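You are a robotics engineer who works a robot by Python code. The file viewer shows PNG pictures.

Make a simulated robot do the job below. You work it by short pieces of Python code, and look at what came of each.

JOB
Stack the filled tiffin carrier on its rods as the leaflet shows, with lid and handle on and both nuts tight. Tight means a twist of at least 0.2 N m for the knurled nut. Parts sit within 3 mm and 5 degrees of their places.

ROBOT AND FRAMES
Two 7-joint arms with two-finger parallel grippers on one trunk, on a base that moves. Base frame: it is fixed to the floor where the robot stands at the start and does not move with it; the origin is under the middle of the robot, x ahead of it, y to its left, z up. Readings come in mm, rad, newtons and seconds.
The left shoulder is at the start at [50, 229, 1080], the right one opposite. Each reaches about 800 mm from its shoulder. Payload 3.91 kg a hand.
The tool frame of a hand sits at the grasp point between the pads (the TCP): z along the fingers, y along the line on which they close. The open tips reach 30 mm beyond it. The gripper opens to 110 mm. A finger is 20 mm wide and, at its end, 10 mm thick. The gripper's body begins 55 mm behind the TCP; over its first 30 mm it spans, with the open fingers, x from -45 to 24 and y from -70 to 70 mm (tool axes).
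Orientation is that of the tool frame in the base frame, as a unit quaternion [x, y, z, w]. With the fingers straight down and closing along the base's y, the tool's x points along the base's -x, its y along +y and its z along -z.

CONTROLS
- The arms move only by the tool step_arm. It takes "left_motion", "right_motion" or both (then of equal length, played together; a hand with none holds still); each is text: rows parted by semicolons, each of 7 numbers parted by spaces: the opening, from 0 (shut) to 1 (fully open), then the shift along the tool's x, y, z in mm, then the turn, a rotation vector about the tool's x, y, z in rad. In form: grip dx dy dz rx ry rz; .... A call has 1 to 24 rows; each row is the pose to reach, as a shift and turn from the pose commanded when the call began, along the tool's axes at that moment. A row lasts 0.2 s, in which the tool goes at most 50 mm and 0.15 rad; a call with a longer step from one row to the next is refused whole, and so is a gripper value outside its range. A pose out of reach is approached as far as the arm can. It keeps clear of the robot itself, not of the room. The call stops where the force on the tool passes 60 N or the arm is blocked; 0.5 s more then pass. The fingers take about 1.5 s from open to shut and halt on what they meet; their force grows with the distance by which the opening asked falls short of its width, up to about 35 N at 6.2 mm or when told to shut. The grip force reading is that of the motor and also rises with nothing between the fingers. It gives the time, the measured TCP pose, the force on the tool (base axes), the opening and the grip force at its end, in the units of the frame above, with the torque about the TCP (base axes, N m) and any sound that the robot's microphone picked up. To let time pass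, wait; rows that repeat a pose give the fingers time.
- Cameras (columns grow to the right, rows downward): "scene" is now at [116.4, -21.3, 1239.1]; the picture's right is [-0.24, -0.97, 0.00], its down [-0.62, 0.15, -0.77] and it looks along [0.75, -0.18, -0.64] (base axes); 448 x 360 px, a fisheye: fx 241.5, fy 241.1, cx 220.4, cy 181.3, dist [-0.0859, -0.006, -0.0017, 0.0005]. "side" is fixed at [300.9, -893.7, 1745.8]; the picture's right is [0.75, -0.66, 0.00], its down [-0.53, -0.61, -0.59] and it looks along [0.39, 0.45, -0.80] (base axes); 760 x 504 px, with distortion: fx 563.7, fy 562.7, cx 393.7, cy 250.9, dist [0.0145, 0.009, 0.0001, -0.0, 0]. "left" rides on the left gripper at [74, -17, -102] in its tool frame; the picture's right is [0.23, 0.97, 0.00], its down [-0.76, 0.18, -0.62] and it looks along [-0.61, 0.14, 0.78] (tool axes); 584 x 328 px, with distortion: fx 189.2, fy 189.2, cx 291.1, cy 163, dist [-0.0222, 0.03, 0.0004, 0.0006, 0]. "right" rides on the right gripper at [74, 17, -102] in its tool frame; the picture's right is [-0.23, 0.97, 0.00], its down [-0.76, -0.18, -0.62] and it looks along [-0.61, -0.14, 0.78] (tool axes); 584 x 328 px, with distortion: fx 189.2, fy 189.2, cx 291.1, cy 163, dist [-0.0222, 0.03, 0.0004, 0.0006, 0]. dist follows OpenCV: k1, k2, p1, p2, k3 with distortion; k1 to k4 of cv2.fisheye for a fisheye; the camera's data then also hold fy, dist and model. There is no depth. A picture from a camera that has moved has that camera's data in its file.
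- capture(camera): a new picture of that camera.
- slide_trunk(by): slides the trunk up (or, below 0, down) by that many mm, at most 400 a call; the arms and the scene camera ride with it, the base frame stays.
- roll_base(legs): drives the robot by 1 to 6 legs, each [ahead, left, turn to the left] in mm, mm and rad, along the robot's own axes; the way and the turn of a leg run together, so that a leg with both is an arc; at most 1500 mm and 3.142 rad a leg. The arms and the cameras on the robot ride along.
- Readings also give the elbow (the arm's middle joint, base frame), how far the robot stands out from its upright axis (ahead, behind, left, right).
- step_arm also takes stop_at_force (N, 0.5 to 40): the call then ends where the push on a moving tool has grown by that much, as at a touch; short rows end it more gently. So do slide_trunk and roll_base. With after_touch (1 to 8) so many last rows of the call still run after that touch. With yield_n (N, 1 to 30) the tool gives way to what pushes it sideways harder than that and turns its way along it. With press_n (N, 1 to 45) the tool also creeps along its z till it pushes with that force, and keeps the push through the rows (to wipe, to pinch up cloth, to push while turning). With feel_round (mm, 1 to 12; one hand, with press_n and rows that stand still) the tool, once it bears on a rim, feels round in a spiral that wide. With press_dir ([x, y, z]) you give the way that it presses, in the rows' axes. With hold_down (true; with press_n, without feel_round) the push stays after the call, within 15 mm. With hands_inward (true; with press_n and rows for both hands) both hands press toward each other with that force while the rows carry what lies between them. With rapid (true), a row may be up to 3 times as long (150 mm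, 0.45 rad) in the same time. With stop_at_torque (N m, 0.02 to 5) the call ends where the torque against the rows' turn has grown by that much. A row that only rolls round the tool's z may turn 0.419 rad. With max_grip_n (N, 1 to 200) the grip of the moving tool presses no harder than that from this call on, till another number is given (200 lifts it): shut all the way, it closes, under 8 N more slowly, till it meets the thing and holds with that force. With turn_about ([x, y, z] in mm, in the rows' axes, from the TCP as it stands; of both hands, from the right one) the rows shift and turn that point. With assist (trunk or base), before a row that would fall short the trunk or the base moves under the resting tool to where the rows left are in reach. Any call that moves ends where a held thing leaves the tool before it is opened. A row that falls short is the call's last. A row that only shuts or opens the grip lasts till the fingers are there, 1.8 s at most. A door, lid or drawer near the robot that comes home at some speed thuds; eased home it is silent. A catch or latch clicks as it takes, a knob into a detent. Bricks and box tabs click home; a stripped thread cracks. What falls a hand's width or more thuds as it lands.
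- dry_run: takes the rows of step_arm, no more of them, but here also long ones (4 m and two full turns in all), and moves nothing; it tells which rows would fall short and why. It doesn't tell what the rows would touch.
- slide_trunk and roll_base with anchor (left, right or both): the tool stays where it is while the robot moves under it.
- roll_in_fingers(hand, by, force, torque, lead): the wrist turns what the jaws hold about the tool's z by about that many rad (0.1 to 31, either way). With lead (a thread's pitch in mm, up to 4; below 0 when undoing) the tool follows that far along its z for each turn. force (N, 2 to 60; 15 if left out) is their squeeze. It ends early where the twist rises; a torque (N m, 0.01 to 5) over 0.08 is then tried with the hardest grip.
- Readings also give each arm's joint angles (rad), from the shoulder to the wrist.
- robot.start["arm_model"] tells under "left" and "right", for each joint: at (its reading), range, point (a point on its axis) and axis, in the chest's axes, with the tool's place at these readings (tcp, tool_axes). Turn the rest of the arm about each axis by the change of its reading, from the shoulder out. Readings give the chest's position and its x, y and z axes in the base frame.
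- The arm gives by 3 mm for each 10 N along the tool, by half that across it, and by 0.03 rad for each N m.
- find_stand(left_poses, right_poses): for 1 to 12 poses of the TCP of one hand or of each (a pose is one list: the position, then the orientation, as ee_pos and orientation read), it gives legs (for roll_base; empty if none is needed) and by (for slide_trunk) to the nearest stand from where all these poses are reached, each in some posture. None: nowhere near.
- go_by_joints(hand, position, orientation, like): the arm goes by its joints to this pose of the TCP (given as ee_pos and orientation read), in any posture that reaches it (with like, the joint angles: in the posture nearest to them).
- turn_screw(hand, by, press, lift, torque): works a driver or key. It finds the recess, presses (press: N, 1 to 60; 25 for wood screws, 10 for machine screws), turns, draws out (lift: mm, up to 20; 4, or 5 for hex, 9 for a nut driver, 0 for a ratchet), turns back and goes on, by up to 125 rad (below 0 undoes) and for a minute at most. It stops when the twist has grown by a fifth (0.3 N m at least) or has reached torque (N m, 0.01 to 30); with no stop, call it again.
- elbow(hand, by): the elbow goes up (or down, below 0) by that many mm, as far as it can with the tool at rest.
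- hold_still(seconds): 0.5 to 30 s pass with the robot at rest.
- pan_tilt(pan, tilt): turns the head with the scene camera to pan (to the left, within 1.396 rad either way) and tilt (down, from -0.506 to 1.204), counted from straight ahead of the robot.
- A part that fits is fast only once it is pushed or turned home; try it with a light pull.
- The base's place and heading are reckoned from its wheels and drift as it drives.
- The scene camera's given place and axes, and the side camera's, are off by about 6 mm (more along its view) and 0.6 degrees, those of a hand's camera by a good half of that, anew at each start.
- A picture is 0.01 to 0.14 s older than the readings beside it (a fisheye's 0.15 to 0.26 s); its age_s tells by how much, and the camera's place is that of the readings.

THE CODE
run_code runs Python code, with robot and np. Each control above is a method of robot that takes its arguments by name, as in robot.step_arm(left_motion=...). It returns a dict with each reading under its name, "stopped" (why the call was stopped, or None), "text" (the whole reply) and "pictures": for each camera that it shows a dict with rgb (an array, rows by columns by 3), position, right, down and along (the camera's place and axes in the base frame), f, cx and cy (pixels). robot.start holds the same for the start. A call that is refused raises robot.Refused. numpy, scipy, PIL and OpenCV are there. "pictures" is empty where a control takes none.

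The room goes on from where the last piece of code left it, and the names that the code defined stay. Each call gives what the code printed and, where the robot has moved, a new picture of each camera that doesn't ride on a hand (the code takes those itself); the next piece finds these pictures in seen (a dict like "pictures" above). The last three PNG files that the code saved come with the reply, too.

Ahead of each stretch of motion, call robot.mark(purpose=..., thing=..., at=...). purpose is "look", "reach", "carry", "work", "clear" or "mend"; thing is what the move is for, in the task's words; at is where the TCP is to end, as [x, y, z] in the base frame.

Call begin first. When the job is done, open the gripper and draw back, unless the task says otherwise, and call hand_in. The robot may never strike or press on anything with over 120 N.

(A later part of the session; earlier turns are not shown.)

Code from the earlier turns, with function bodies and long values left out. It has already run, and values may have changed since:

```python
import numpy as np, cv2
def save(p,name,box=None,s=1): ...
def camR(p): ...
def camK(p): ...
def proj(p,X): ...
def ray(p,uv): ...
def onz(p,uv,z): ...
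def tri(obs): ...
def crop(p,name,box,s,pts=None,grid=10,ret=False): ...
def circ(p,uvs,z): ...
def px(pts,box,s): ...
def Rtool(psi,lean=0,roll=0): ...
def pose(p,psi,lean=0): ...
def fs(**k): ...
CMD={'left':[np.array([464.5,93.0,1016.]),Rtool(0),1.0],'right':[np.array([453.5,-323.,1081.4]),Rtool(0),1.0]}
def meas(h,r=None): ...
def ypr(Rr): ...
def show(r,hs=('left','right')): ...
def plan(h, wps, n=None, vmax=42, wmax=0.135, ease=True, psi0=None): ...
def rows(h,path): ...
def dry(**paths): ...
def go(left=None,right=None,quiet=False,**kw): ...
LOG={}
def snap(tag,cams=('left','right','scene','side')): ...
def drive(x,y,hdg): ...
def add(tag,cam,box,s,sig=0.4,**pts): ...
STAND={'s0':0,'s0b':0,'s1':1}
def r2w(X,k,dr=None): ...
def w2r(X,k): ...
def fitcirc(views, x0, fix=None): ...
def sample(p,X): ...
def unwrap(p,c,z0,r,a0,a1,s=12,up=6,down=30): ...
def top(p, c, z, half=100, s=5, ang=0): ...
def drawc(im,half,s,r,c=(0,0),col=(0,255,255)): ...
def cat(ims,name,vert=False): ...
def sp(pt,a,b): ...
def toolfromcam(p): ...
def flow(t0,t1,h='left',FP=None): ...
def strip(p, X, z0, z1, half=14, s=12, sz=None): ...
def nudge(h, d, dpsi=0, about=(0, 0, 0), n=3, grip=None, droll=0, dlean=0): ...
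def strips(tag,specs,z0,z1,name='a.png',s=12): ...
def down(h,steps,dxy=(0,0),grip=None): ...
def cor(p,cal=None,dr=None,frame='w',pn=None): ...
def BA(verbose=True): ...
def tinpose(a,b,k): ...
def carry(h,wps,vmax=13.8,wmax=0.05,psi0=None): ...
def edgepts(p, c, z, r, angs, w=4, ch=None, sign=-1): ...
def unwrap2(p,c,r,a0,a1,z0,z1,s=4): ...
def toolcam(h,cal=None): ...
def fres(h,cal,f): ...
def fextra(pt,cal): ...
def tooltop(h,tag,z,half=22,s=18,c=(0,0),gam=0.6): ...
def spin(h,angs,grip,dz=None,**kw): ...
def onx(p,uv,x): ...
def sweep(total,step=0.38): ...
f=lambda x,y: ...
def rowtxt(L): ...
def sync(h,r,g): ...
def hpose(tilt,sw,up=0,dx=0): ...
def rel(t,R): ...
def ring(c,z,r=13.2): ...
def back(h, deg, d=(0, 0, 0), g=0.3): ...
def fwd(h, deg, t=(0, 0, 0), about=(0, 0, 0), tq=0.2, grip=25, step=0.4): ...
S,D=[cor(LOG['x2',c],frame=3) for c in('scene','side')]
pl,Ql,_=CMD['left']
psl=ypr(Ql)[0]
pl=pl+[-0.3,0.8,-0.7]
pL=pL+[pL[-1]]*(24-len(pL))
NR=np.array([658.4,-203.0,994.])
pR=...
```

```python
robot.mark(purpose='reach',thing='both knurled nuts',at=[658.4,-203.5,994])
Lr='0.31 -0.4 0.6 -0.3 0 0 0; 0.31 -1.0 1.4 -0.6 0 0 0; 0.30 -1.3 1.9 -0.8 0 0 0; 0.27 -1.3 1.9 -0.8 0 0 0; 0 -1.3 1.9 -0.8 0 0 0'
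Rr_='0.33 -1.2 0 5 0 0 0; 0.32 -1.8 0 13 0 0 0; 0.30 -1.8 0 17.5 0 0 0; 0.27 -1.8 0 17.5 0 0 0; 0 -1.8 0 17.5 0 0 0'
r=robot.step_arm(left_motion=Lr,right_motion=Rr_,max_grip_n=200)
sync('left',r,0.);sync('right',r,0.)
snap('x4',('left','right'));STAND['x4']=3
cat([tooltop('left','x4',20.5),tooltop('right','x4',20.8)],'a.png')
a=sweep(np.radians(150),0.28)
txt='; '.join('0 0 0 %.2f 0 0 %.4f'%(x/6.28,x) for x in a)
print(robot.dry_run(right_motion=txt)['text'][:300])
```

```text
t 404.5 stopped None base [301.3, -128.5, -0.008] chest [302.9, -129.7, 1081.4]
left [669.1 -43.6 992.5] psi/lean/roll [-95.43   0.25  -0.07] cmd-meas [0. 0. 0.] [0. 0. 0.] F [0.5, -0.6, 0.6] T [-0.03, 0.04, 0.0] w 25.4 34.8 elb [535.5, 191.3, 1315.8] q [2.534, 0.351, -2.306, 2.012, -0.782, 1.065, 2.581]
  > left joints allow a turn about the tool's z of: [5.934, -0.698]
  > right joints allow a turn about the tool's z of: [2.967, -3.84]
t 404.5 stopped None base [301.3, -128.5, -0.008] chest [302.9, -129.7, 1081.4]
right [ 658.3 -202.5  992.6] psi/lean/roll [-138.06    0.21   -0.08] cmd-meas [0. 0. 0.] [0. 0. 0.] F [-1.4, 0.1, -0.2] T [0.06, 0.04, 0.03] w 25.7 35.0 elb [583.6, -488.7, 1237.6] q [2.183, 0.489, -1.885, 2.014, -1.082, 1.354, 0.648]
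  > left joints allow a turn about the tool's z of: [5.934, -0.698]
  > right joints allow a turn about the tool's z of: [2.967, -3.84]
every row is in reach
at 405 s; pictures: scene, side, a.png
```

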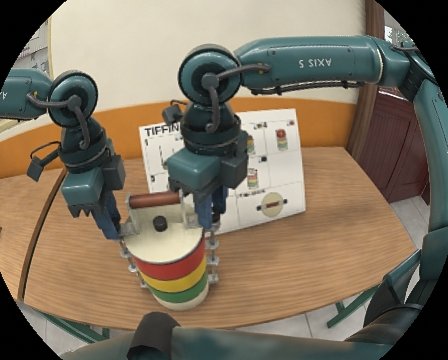

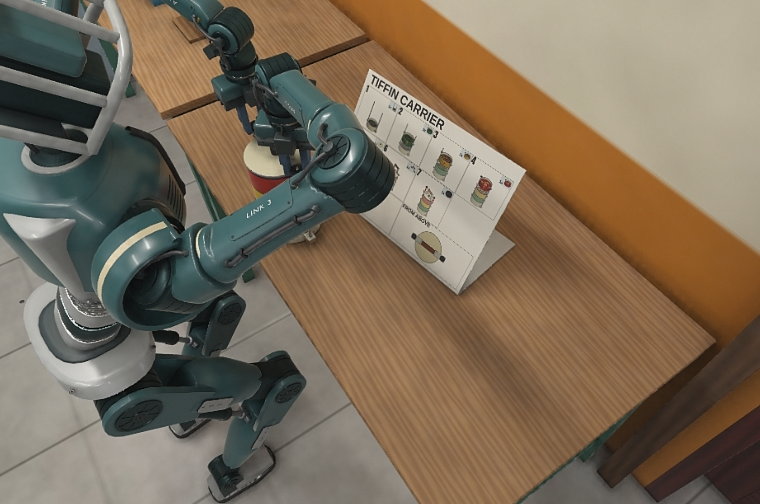

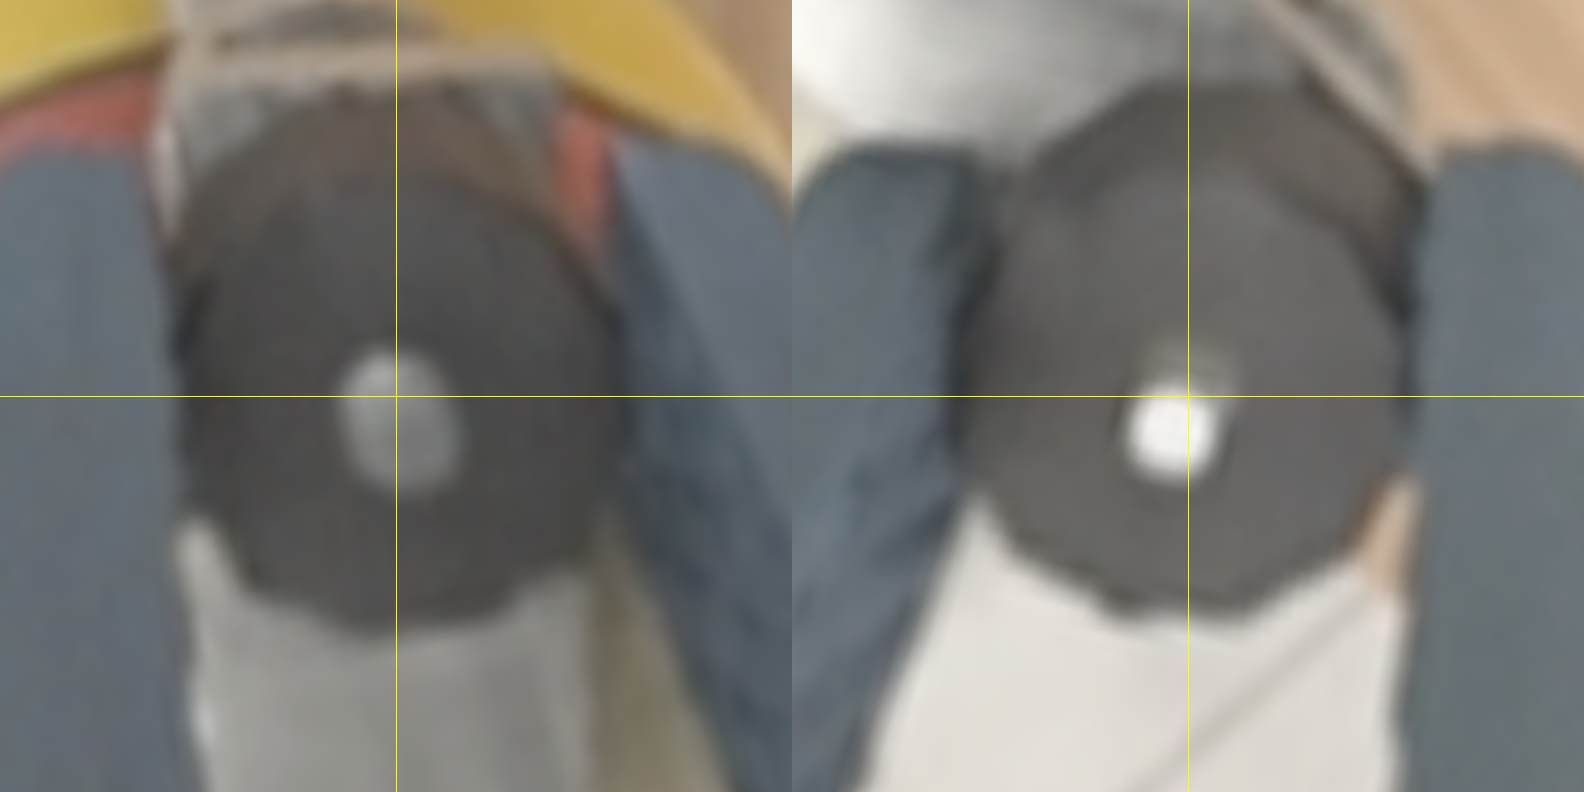

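```python
def turn(h,deg,tq,step=0.2,about=(0,0,0)):
    a=sweep(np.radians(deg),step);p0=ypr(CMD[h][1])[0]
    txt='; '.join('0 0 0 %.2f 0 0 %.4f'%(x/6.28,x) for x in a)
    r=robot.step_arm(**{h+'_motion':txt},turn_about=list(about),stop_at_torque=tq);sync(h,r,0.)
    o='left' if h=='right' else 'right'
    print('turned',round((p0-ypr(CMD[h][1])[0])%360,1),'other F',r[o+'_contact_force'],'T',r[o+'_wrist_torque']);return r
robot.mark(purpose='work',thing='right knurled nut',at=[658.3,-203,993])
r=turn('right',150,0.28,step=0.22,about=(0.3,0,0))
snap('x5');STAND['x5']=3
cat([tooltop('left','x5',20.5),tooltop('right','x5',20.8)],'a.png')
crop(LOG['x5','scene'],'b.png',(85,175,235,260),8)
```

```text
t 407.7 stopped None base [301.3, -128.5, -0.008] chest [303.0, -129.5, 1081.8]
right [ 660.2 -202.1  993.8] psi/lean/roll [72.02 -0.46  0.34] cmd-meas [0. 0. 0.] [0. 0. 0.] F [1.1, 5.0, 1.0] T [0.12, -0.05, 0.06] w 25.7 35.2 elb [526.1, -429.7, 1328.5] q [2.573, 0.274, -2.318, 2.016, -0.709, 1.005, 2.974]
  > right joints allow a turn about the tool's z of: [0.349, -6.283]
turned 149.9 other F [-1.0, -2.6, 0.9] T [-0.01, 0.01, -0.03]
at 408 s; pictures: scene, side, a.png, b.png
```

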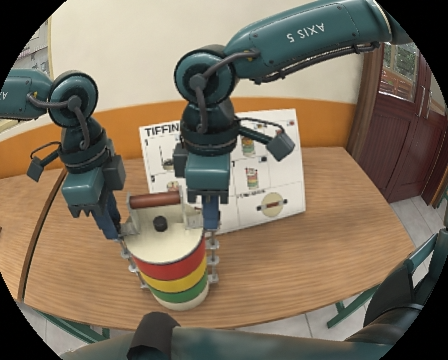

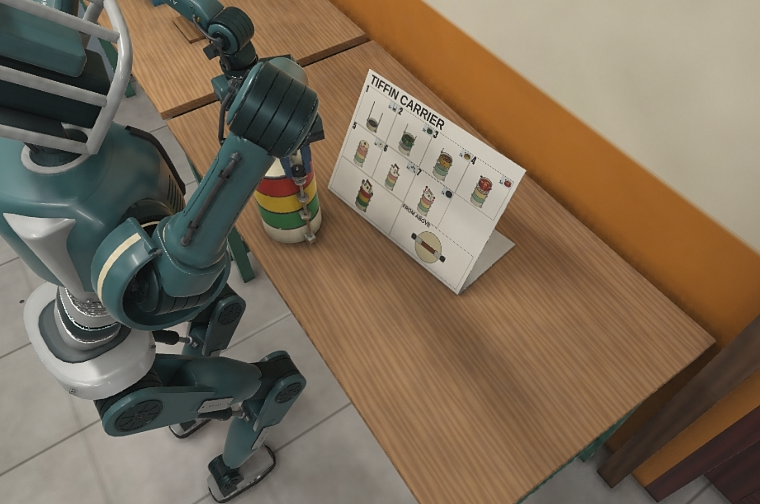

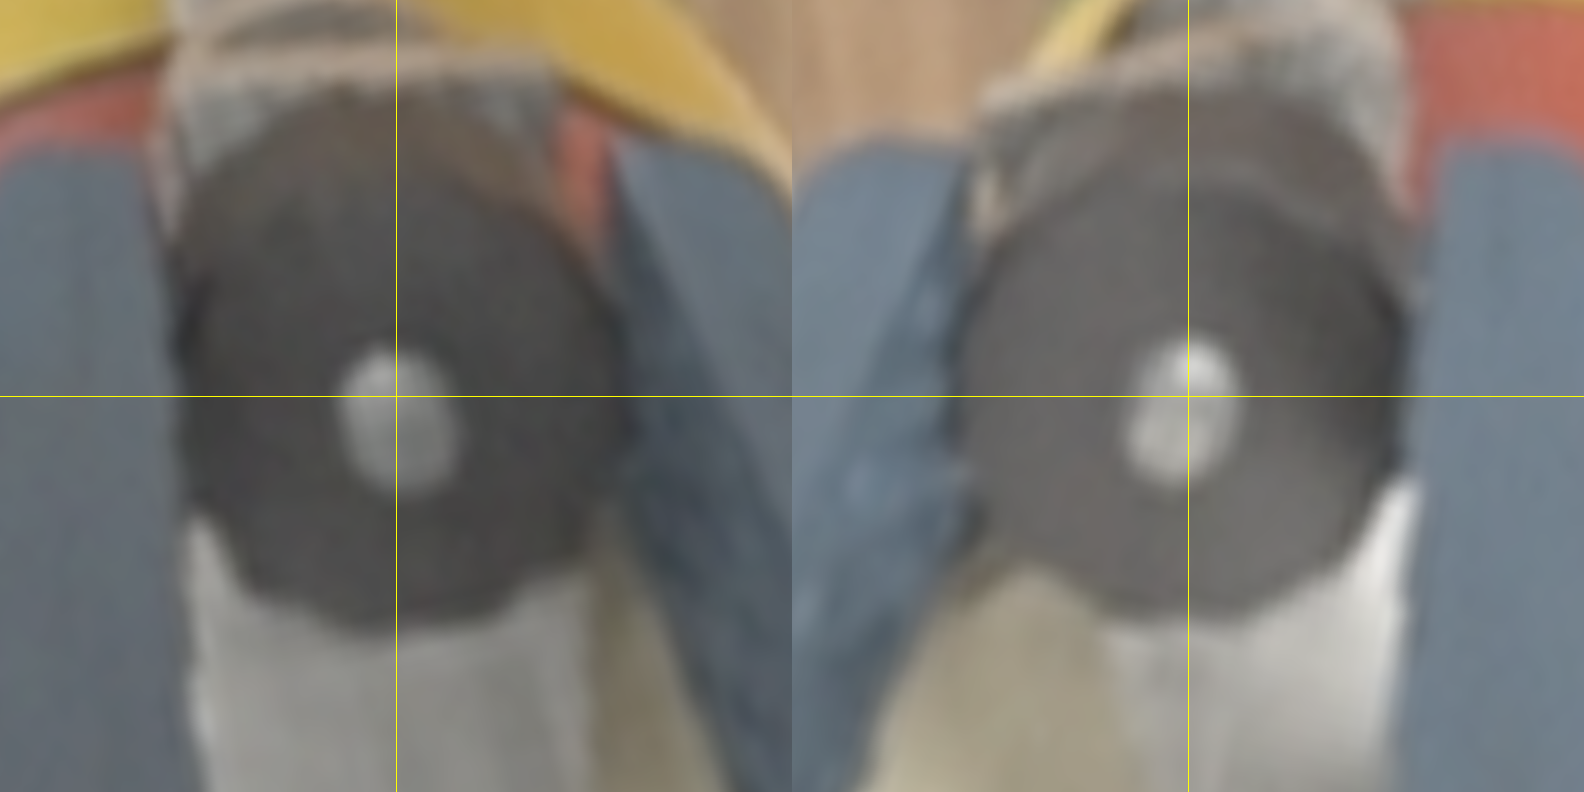

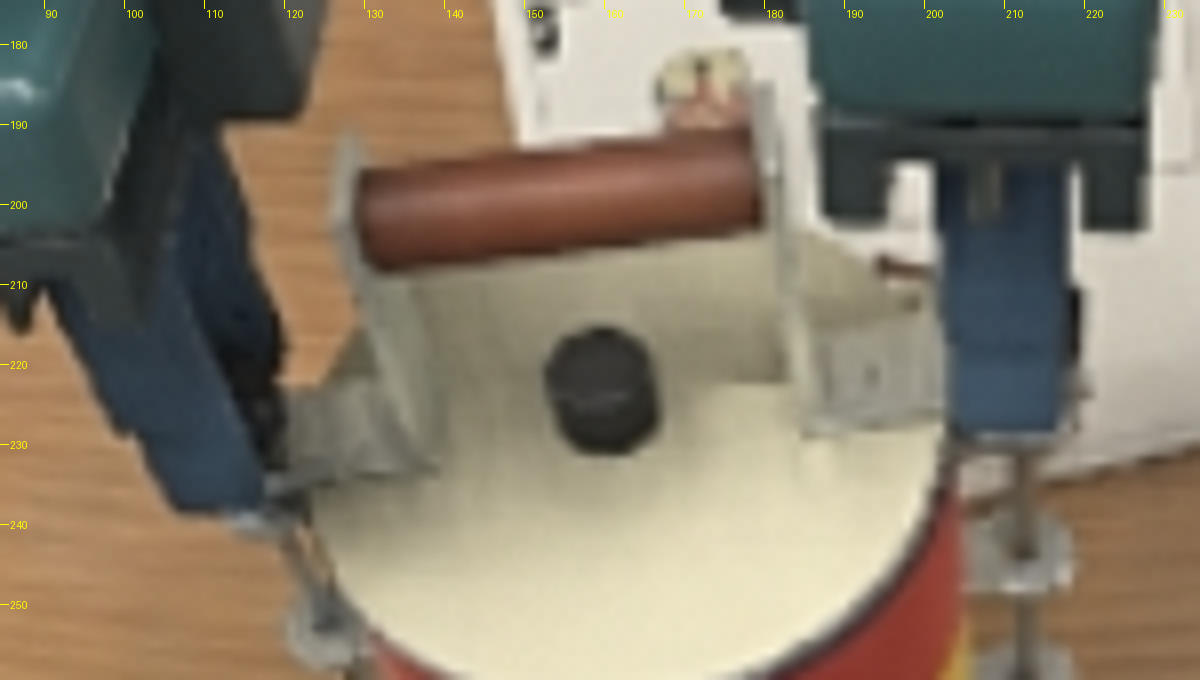

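```python
a=sweep(np.radians(120),0.17)
txt='; '.join('0 0 0 %.2f 0 0 %.4f'%(x/6.28,x) for x in a)
d=robot.dry_run(left_motion=txt)['text'];print(d[:300])
if 'every row' in d:
    robot.mark(purpose='work',thing='left knurled nut',at=[669,-43.6,992.3])
    r=turn('left',120,0.30,step=0.17)
    snap('x6');STAND['x6']=3
    cat([tooltop('left','x6',20.5),tooltop('right','x6',20.8)],'a.png')
    crop(LOG['x6','scene'],'b.png',(85,175,235,260),8)
```

```text
every row is in reach
t 410.9 stopped stopped in row 6 (left hand): the torque grew by the amount asked; the commanded pose is now the measured one base [301.3, -128.6, -0.008] chest [301.9, -129.6, 1081.5]
left [669.5 -43.4 993.8] psi/lean/roll [-137.55    0.11   -0.04] cmd-meas [0. 0. 0.] [0. 0. 0.] F [0.3, -0.1, 1.2] T [-0.03, -0.03, -0.22] w 25.4 34.9 elb [554.5, 211.4, 1294.2] q [2.426, 0.428, -2.183, 2.012, -0.902, 1.157, 1.943]
  > left joints allow a turn about the tool's z of: [5.236, -1.396]
  > stopped in row 6 (left hand): the torque grew by the amount asked; the commanded pose is now the measured one
turned 42.1 other F [-0.4, 1.5, -0.5] T [-0.01, -0.01, 0.01]
at 411 s; pictures: scene, side, a.png, b.png
```

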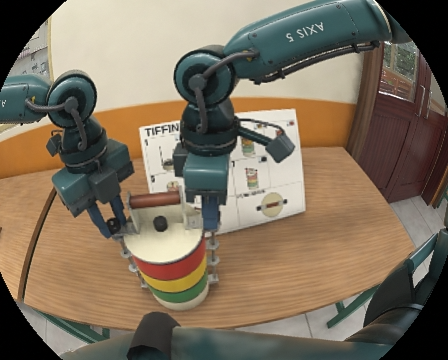

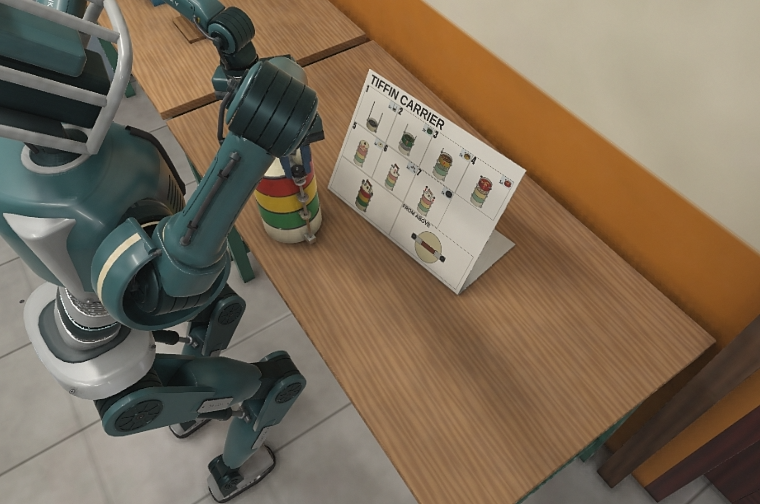

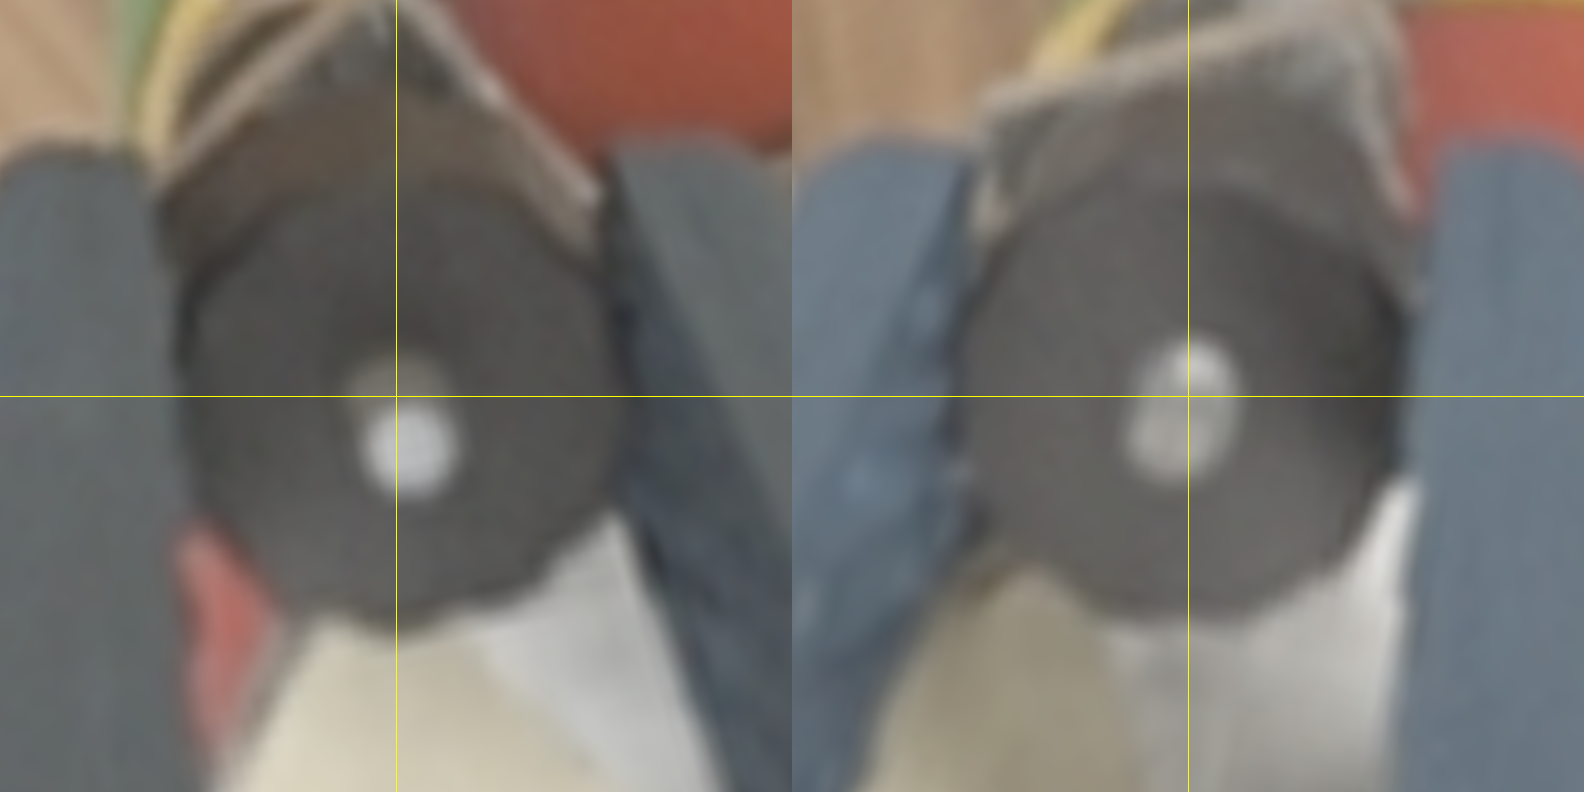

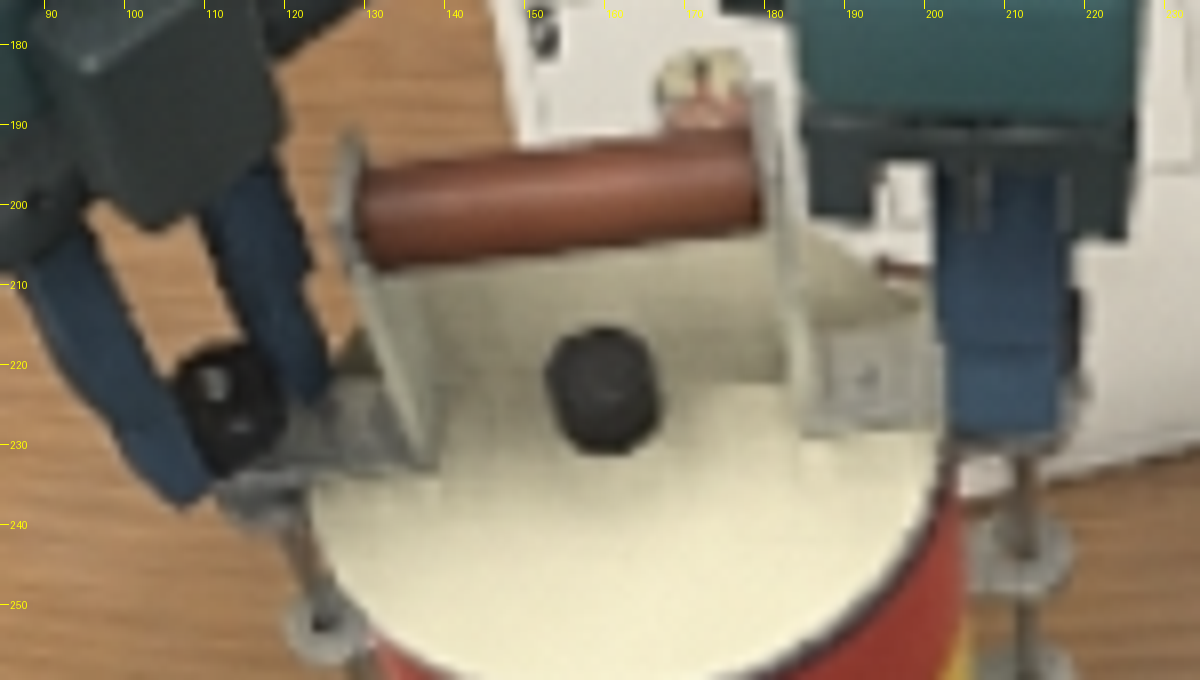

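```python
a=sweep(-np.radians(120),0.40)
d=robot.dry_run(right_motion='; '.join('0.3 0 0 0 0 0 %.4f'%x for x in a))['text'];print(d[:300])
if 'every row' in d:
    robot.mark(purpose='work',thing='right knurled nut',at=[658.8,-203,993.3])
    r=back('right',120,d=(0,0,0),g=0.31)
    print('left',r['left_contact_force'],r['left_wrist_torque'])
    snap('x7');STAND['x7']=3
    cat([tooltop('left','x7',20.5),tooltop('right','x7',20.8)],'a.png')
```

```text
every row is in reach
t 413.4 stopped None base [301.3, -128.5, -0.008] chest [301.9, -129.6, 1081.7]
right [ 659.4 -202.7  994.1] psi/lean/roll [-168.06    0.72    0.27] cmd-meas [0. 0. 0.] [0. 0. 0.] F [-0.7, 0.0, 0.3] T [-0.01, -0.02, 0.0] w 33.7 0.0 elb [575.6, -486.0, 1252.2] q [2.244, 0.471, -1.955, 2.021, -1.047, 1.292, 1.145]
  > right joints allow a turn about the tool's z of: [2.443, -4.363]
left [-0.3, 0.2, 1.1] [0.04, -0.02, -0.09]
at 413 s; pictures: scene, side, a.png
```

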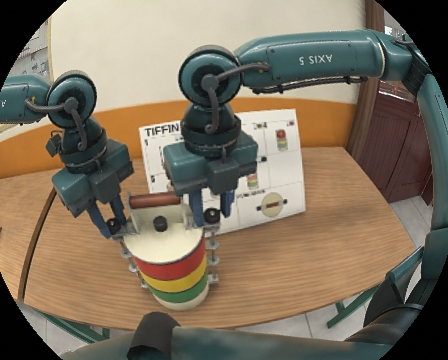

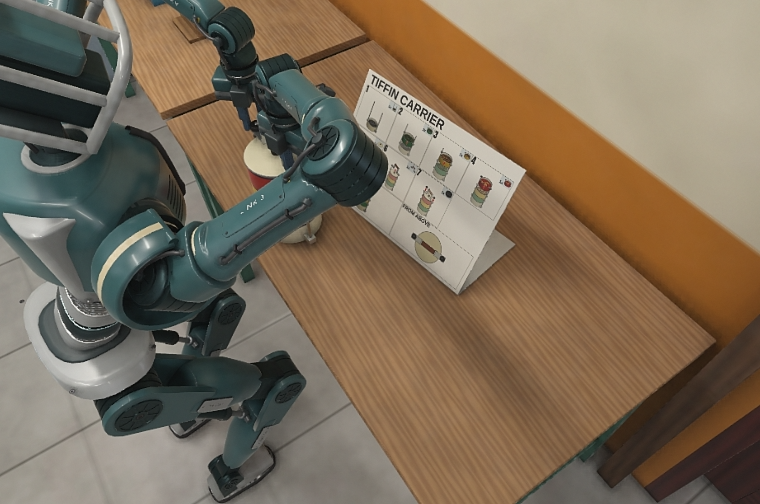

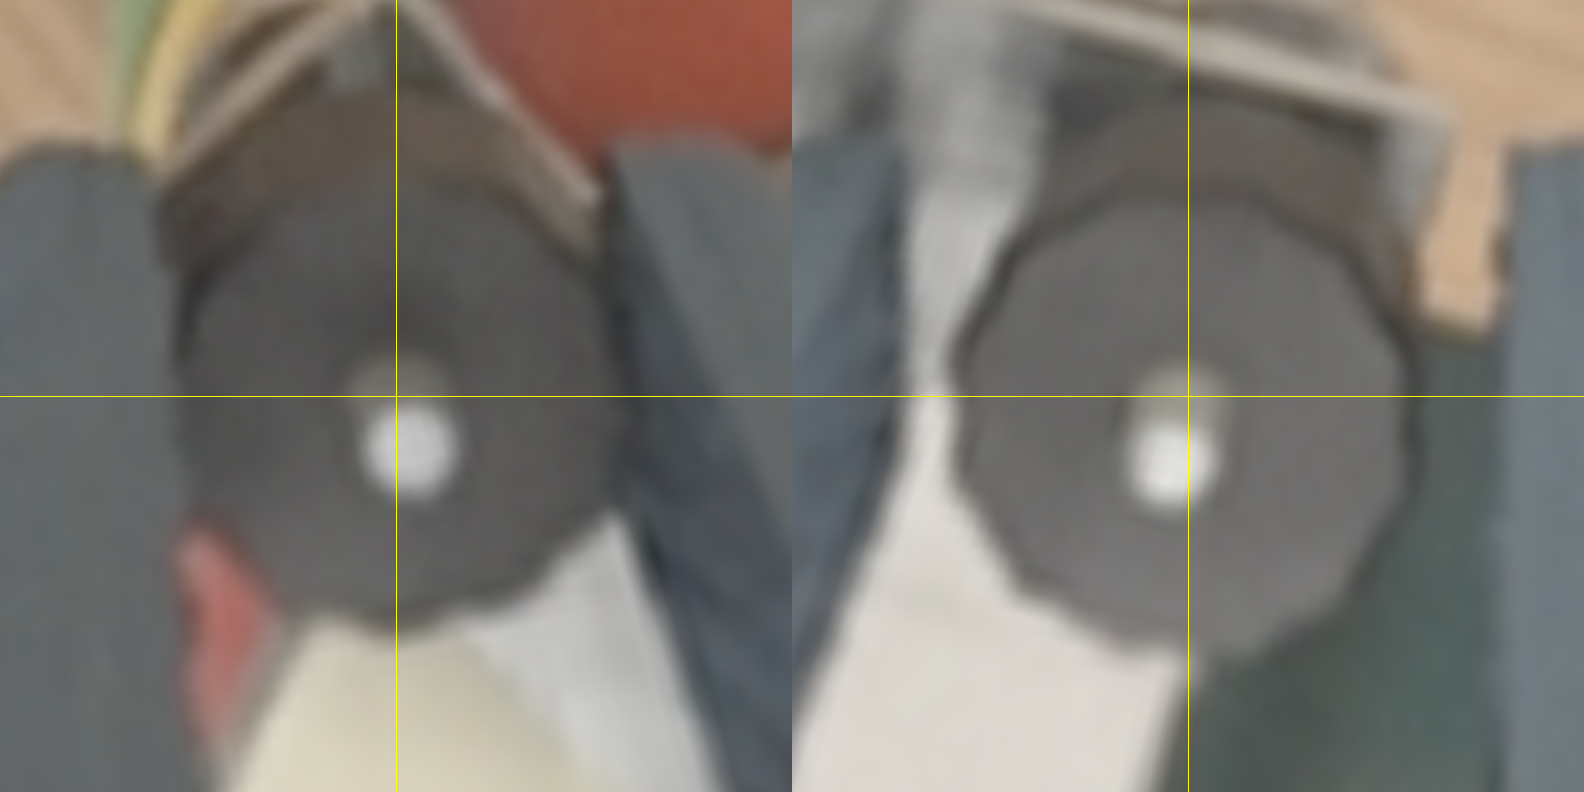

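```python
robot.mark(purpose='work',thing='right knurled nut',at=[658.6,-203,993.5])
r=robot.step_arm(right_motion='0.265 -1 0 0 0 0 0; 0 -1 0 0 0 0 0');sync('right',r,0.)
r=turn('right',118,0.30,step=0.11)
snap('x8');STAND['x8']=3
cat([tooltop('left','x8',20.5),tooltop('right','x8',20.8)],'a.png')
crop(LOG['x8','scene'],'b.png',(85,175,235,260),8)
```

```text
t 414.1 stopped None base [301.4, -128.5, -0.008] chest [302.1, -129.7, 1081.7]
right [ 659.5 -202.7  994.2] psi/lean/roll [-168.06    0.71    0.16] cmd-meas [0. 0. 0.] [0. 0. 0.] F [2.6, -0.7, -0.1] T [0.0, -0.03, 0.01] w 25.8 35.5 elb [575.6, -486.0, 1252.2] q [2.244, 0.471, -1.955, 2.021, -1.047, 1.292, 1.145]
  > right joints allow a turn about the tool's z of: [2.443, -4.363]
t 420.8 stopped stopped in row 21 (right hand): the torque grew by the amount asked; the commanded pose is now the measured one base [301.3, -128.5, -0.008] chest [302.0, -129.7, 1081.4]
right [ 657.9 -202.1  993.3] psi/lean/roll [76.19 -0.11  0.23] cmd-meas [0. 0. 0.] [0. 0. 0.] F [-0.5, 0.2, 0.3] T [0.04, 0.0, -0.2] w 25.1 35.1 elb [527.8, -433.7, 1324.7] q [2.55, 0.291, -2.29, 2.018, -0.74, 1.028, 2.93]
  > right joints allow a turn about the tool's z of: [0.349, -6.283]
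  > stopped in row 21 (right hand): the torque grew by the amount asked; the commanded pose is now the measured one
turned 115.8 other F [1.0, -0.6, 0.1] T [-0.02, -0.03, 0.02]
at 421 s; pictures: scene, side, a.png, b.png
```

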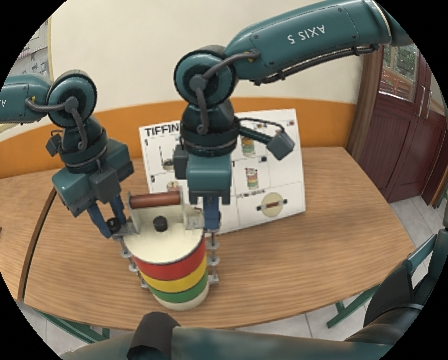

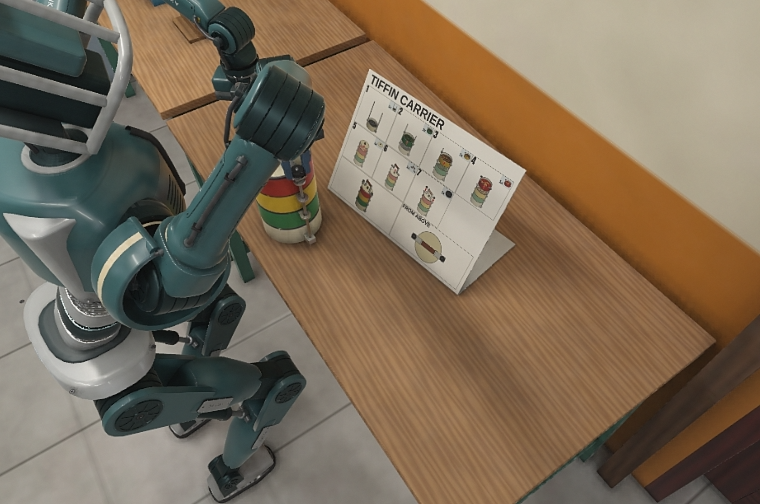

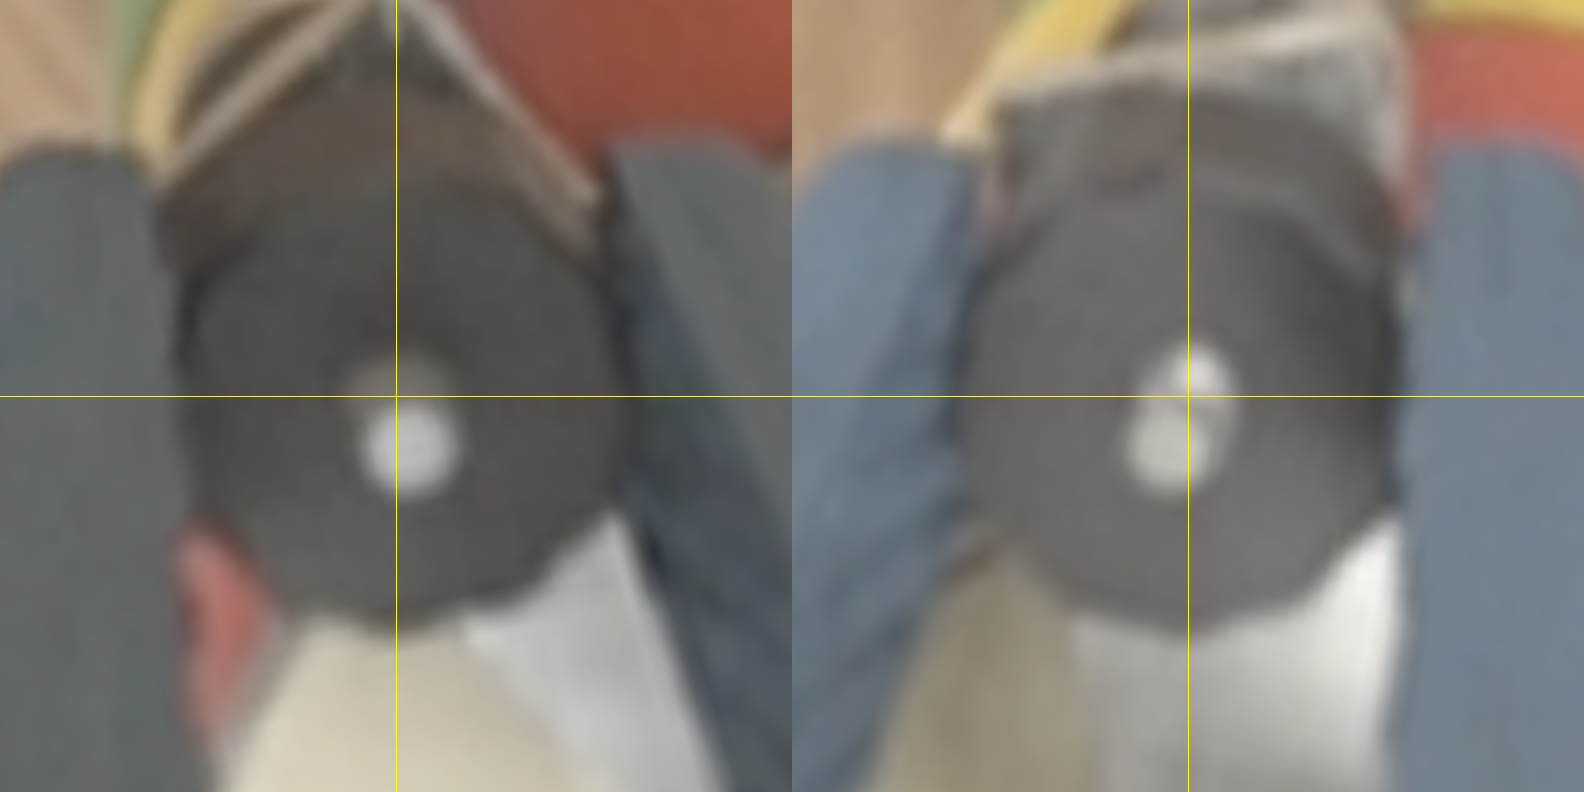

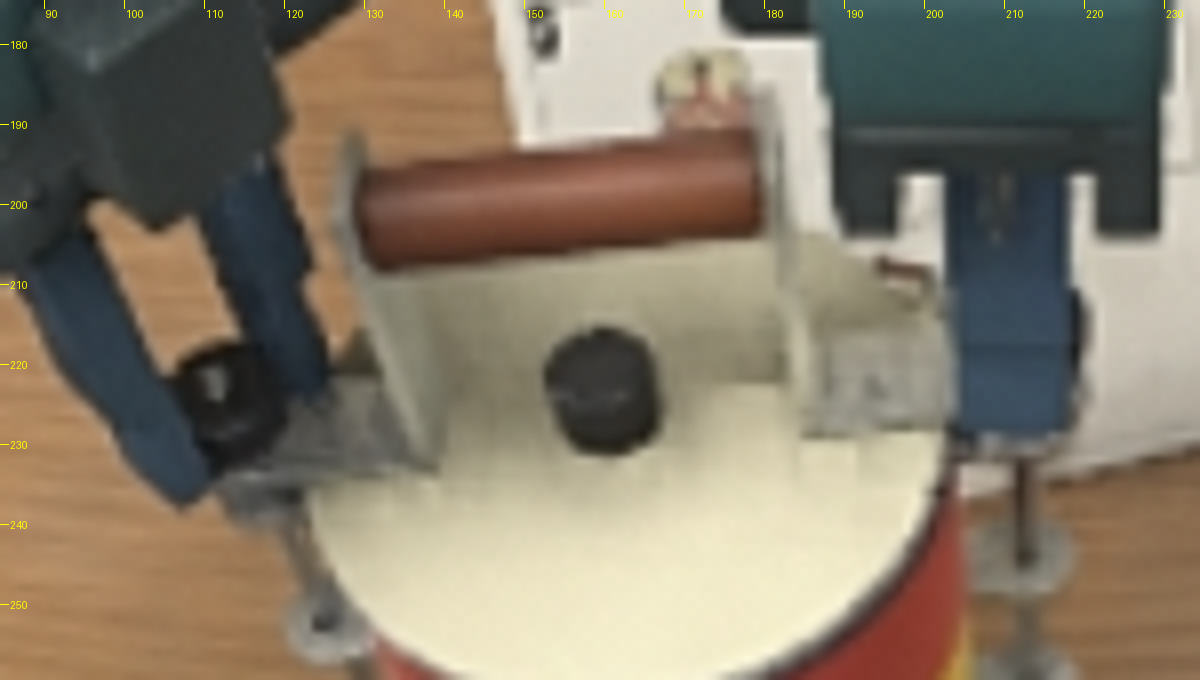

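```python
robot.mark(purpose='work',thing='both knurled nuts',at=[658.3,-202.5,993.3])
txt='; '.join('0 0 0 0 0 0 %.4f'%x for x in (0.012,0.026,0.038))
r=robot.step_arm(left_motion=txt,right_motion=txt)
sync('left',r,0.);sync('right',r,0.)
snap('x9',('left','right'));STAND['x9']=3
cat([tooltop('left','x9',20.5),tooltop('right','x9',20.8)],'a.png')
```

```text
t 421.6 stopped None base [301.3, -128.5, -0.008] chest [301.9, -129.6, 1081.4]
left [670.5 -43.9 992.9] psi/lean/roll [-138.53    0.11   -0.04] cmd-meas [0. 0. 0.] [0. 0. 0.] F [1.4, 0.6, -0.3] T [-0.03, -0.01, 0.41] w 25.4 35.0 elb [555.9, 211.5, 1290.9] q [2.423, 0.428, -2.178, 2.009, -0.906, 1.161, 1.925]
  > left joints allow a turn about the tool's z of: [5.236, -1.396]
  > right joints allow a turn about the tool's z of: [0.349, -6.283]
t 421.6 stopped None base [301.3, -128.5, -0.008] chest [301.9, -129.6, 1081.4]
right [ 658.5 -202.6  992.6] psi/lean/roll [75.21 -0.16 -0.02] cmd-meas [0. 0. 0.] [0. 0. 0.] F [-1.8, 1.0, 0.7] T [0.01, -0.04, 0.26] w 25.1 35.2 elb [530.2, -433.0, 1326.2] q [2.553, 0.288, -2.293, 2.019, -0.735, 1.026, 2.944]
  > left joints allow a turn about the tool's z of: [5.236, -1.396]
  > right joints allow a turn about the tool's z of: [0.349, -6.283]
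at 422 s; pictures: scene, side, a.png
```

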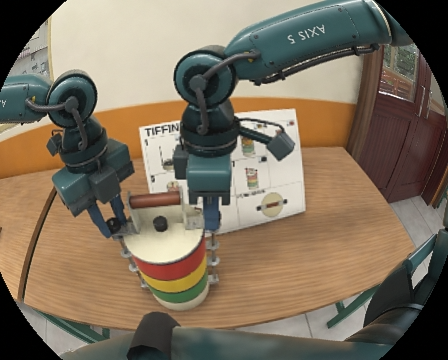

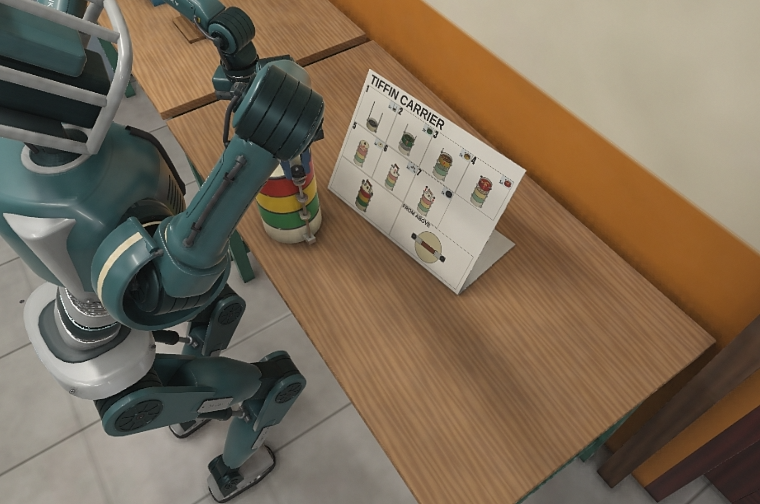

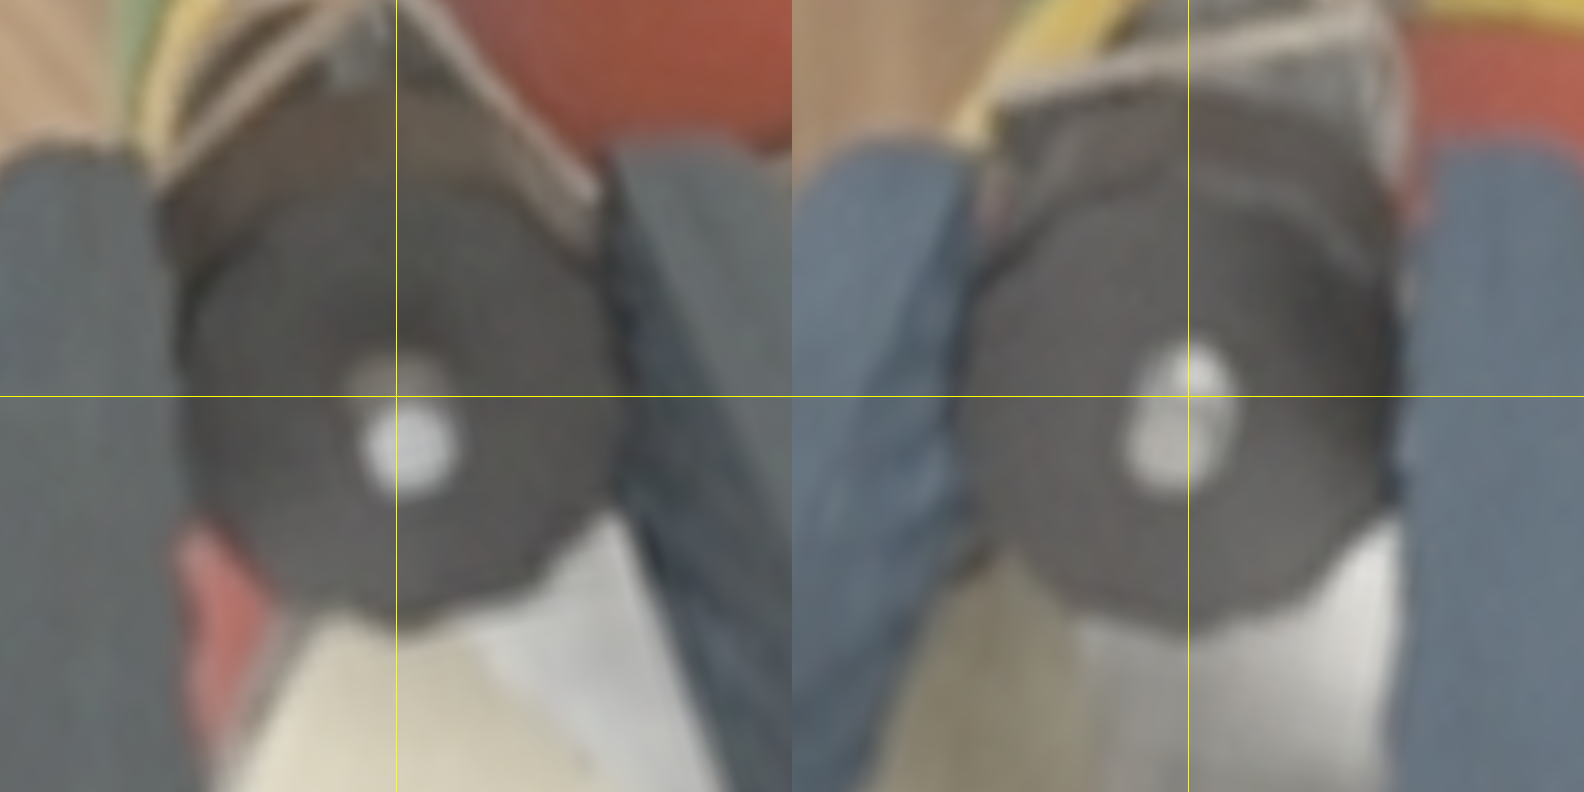

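```python
robot.mark(purpose='work',thing='right knurled nut',at=[658.3,-202.5,993])
r=robot.step_arm(right_motion='0 0 0 0 0 0 0.012; 0 0 0 0 0 0 0.024; 0 0 0 0 0 0 0.03')
sync('right',r,0.);print('left',r['left_contact_force'],r['left_wrist_torque'])
```

```text
t 422.2 stopped None base [301.3, -128.5, -0.008] chest [301.8, -129.6, 1081.4]
right [ 658.6 -202.7  992.5] psi/lean/roll [73.49 -0.09  0.07] cmd-meas [0. 0. 0.] [0. 0. 0.] F [-2.9, -0.7, 0.3] T [0.0, 0.03, 0.29] w 25.1 35.0 elb [528.9, -430.7, 1325.7] q [2.555, 0.286, -2.299, 2.018, -0.728, 1.025, 2.965]
  > right joints allow a turn about the tool's z of: [0.349, -6.283]
left [0.3, 0.3, 0.1] [-0.11, -0.12, 0.26]
at 422 s; pictures: scene, side
```

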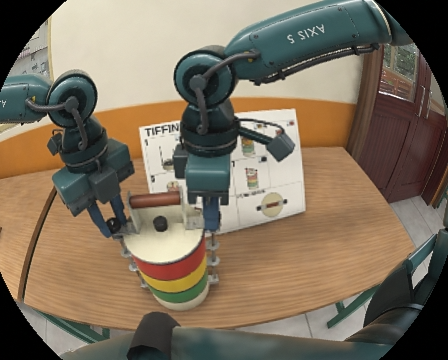

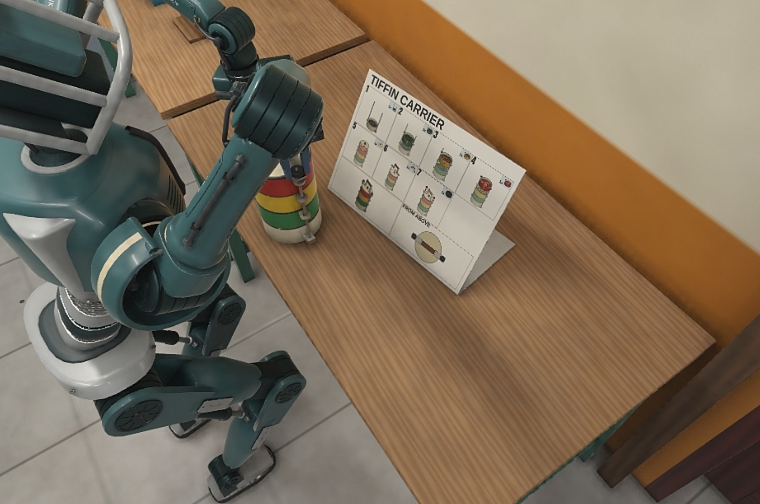

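```python
snap('w0',('right',));STAND['w0']=3
robot.mark(purpose='work',thing='right knurled nut',at=[658.3,-202.5,993])
r=robot.step_arm(right_motion='; '.join('0 0 0 0 0 0 %.3f'%x for x in (0.025,0.06,0.09,0.11)))
sync('right',r,0.);print('left',r['left_contact_force'],r['left_wrist_torque'])
snap('w1');STAND['w1']=3
cat([tooltop('right','w0',20.8),tooltop('right','w1',20.8)],'a.png')
crop(LOG['w1','scene'],'b.png',(85,175,235,260),8)
```

```text
t 423.3 stopped None base [301.3, -128.5, -0.008] chest [302.2, -130.2, 1082.0]
right [ 658.5 -202.8  992.5] psi/lean/roll [67.16 -0.06 -0.1 ] cmd-meas [0. 0. 0.] [0. 0. 0.] F [-3.4, -0.4, 1.4] T [0.07, 0.04, 0.34] w 25.1 34.7 elb [515.3, -418.3, 1336.4] q [2.618, 0.229, -2.368, 2.016, -0.632, 0.972, 2.997]
  > right joints allow a turn about the tool's z of: [0.175, -6.283]
left [3.4, -2.2, 0.1] [0.03, 0.11, 0.14]
at 423 s; pictures: scene, side, a.png, b.png
```

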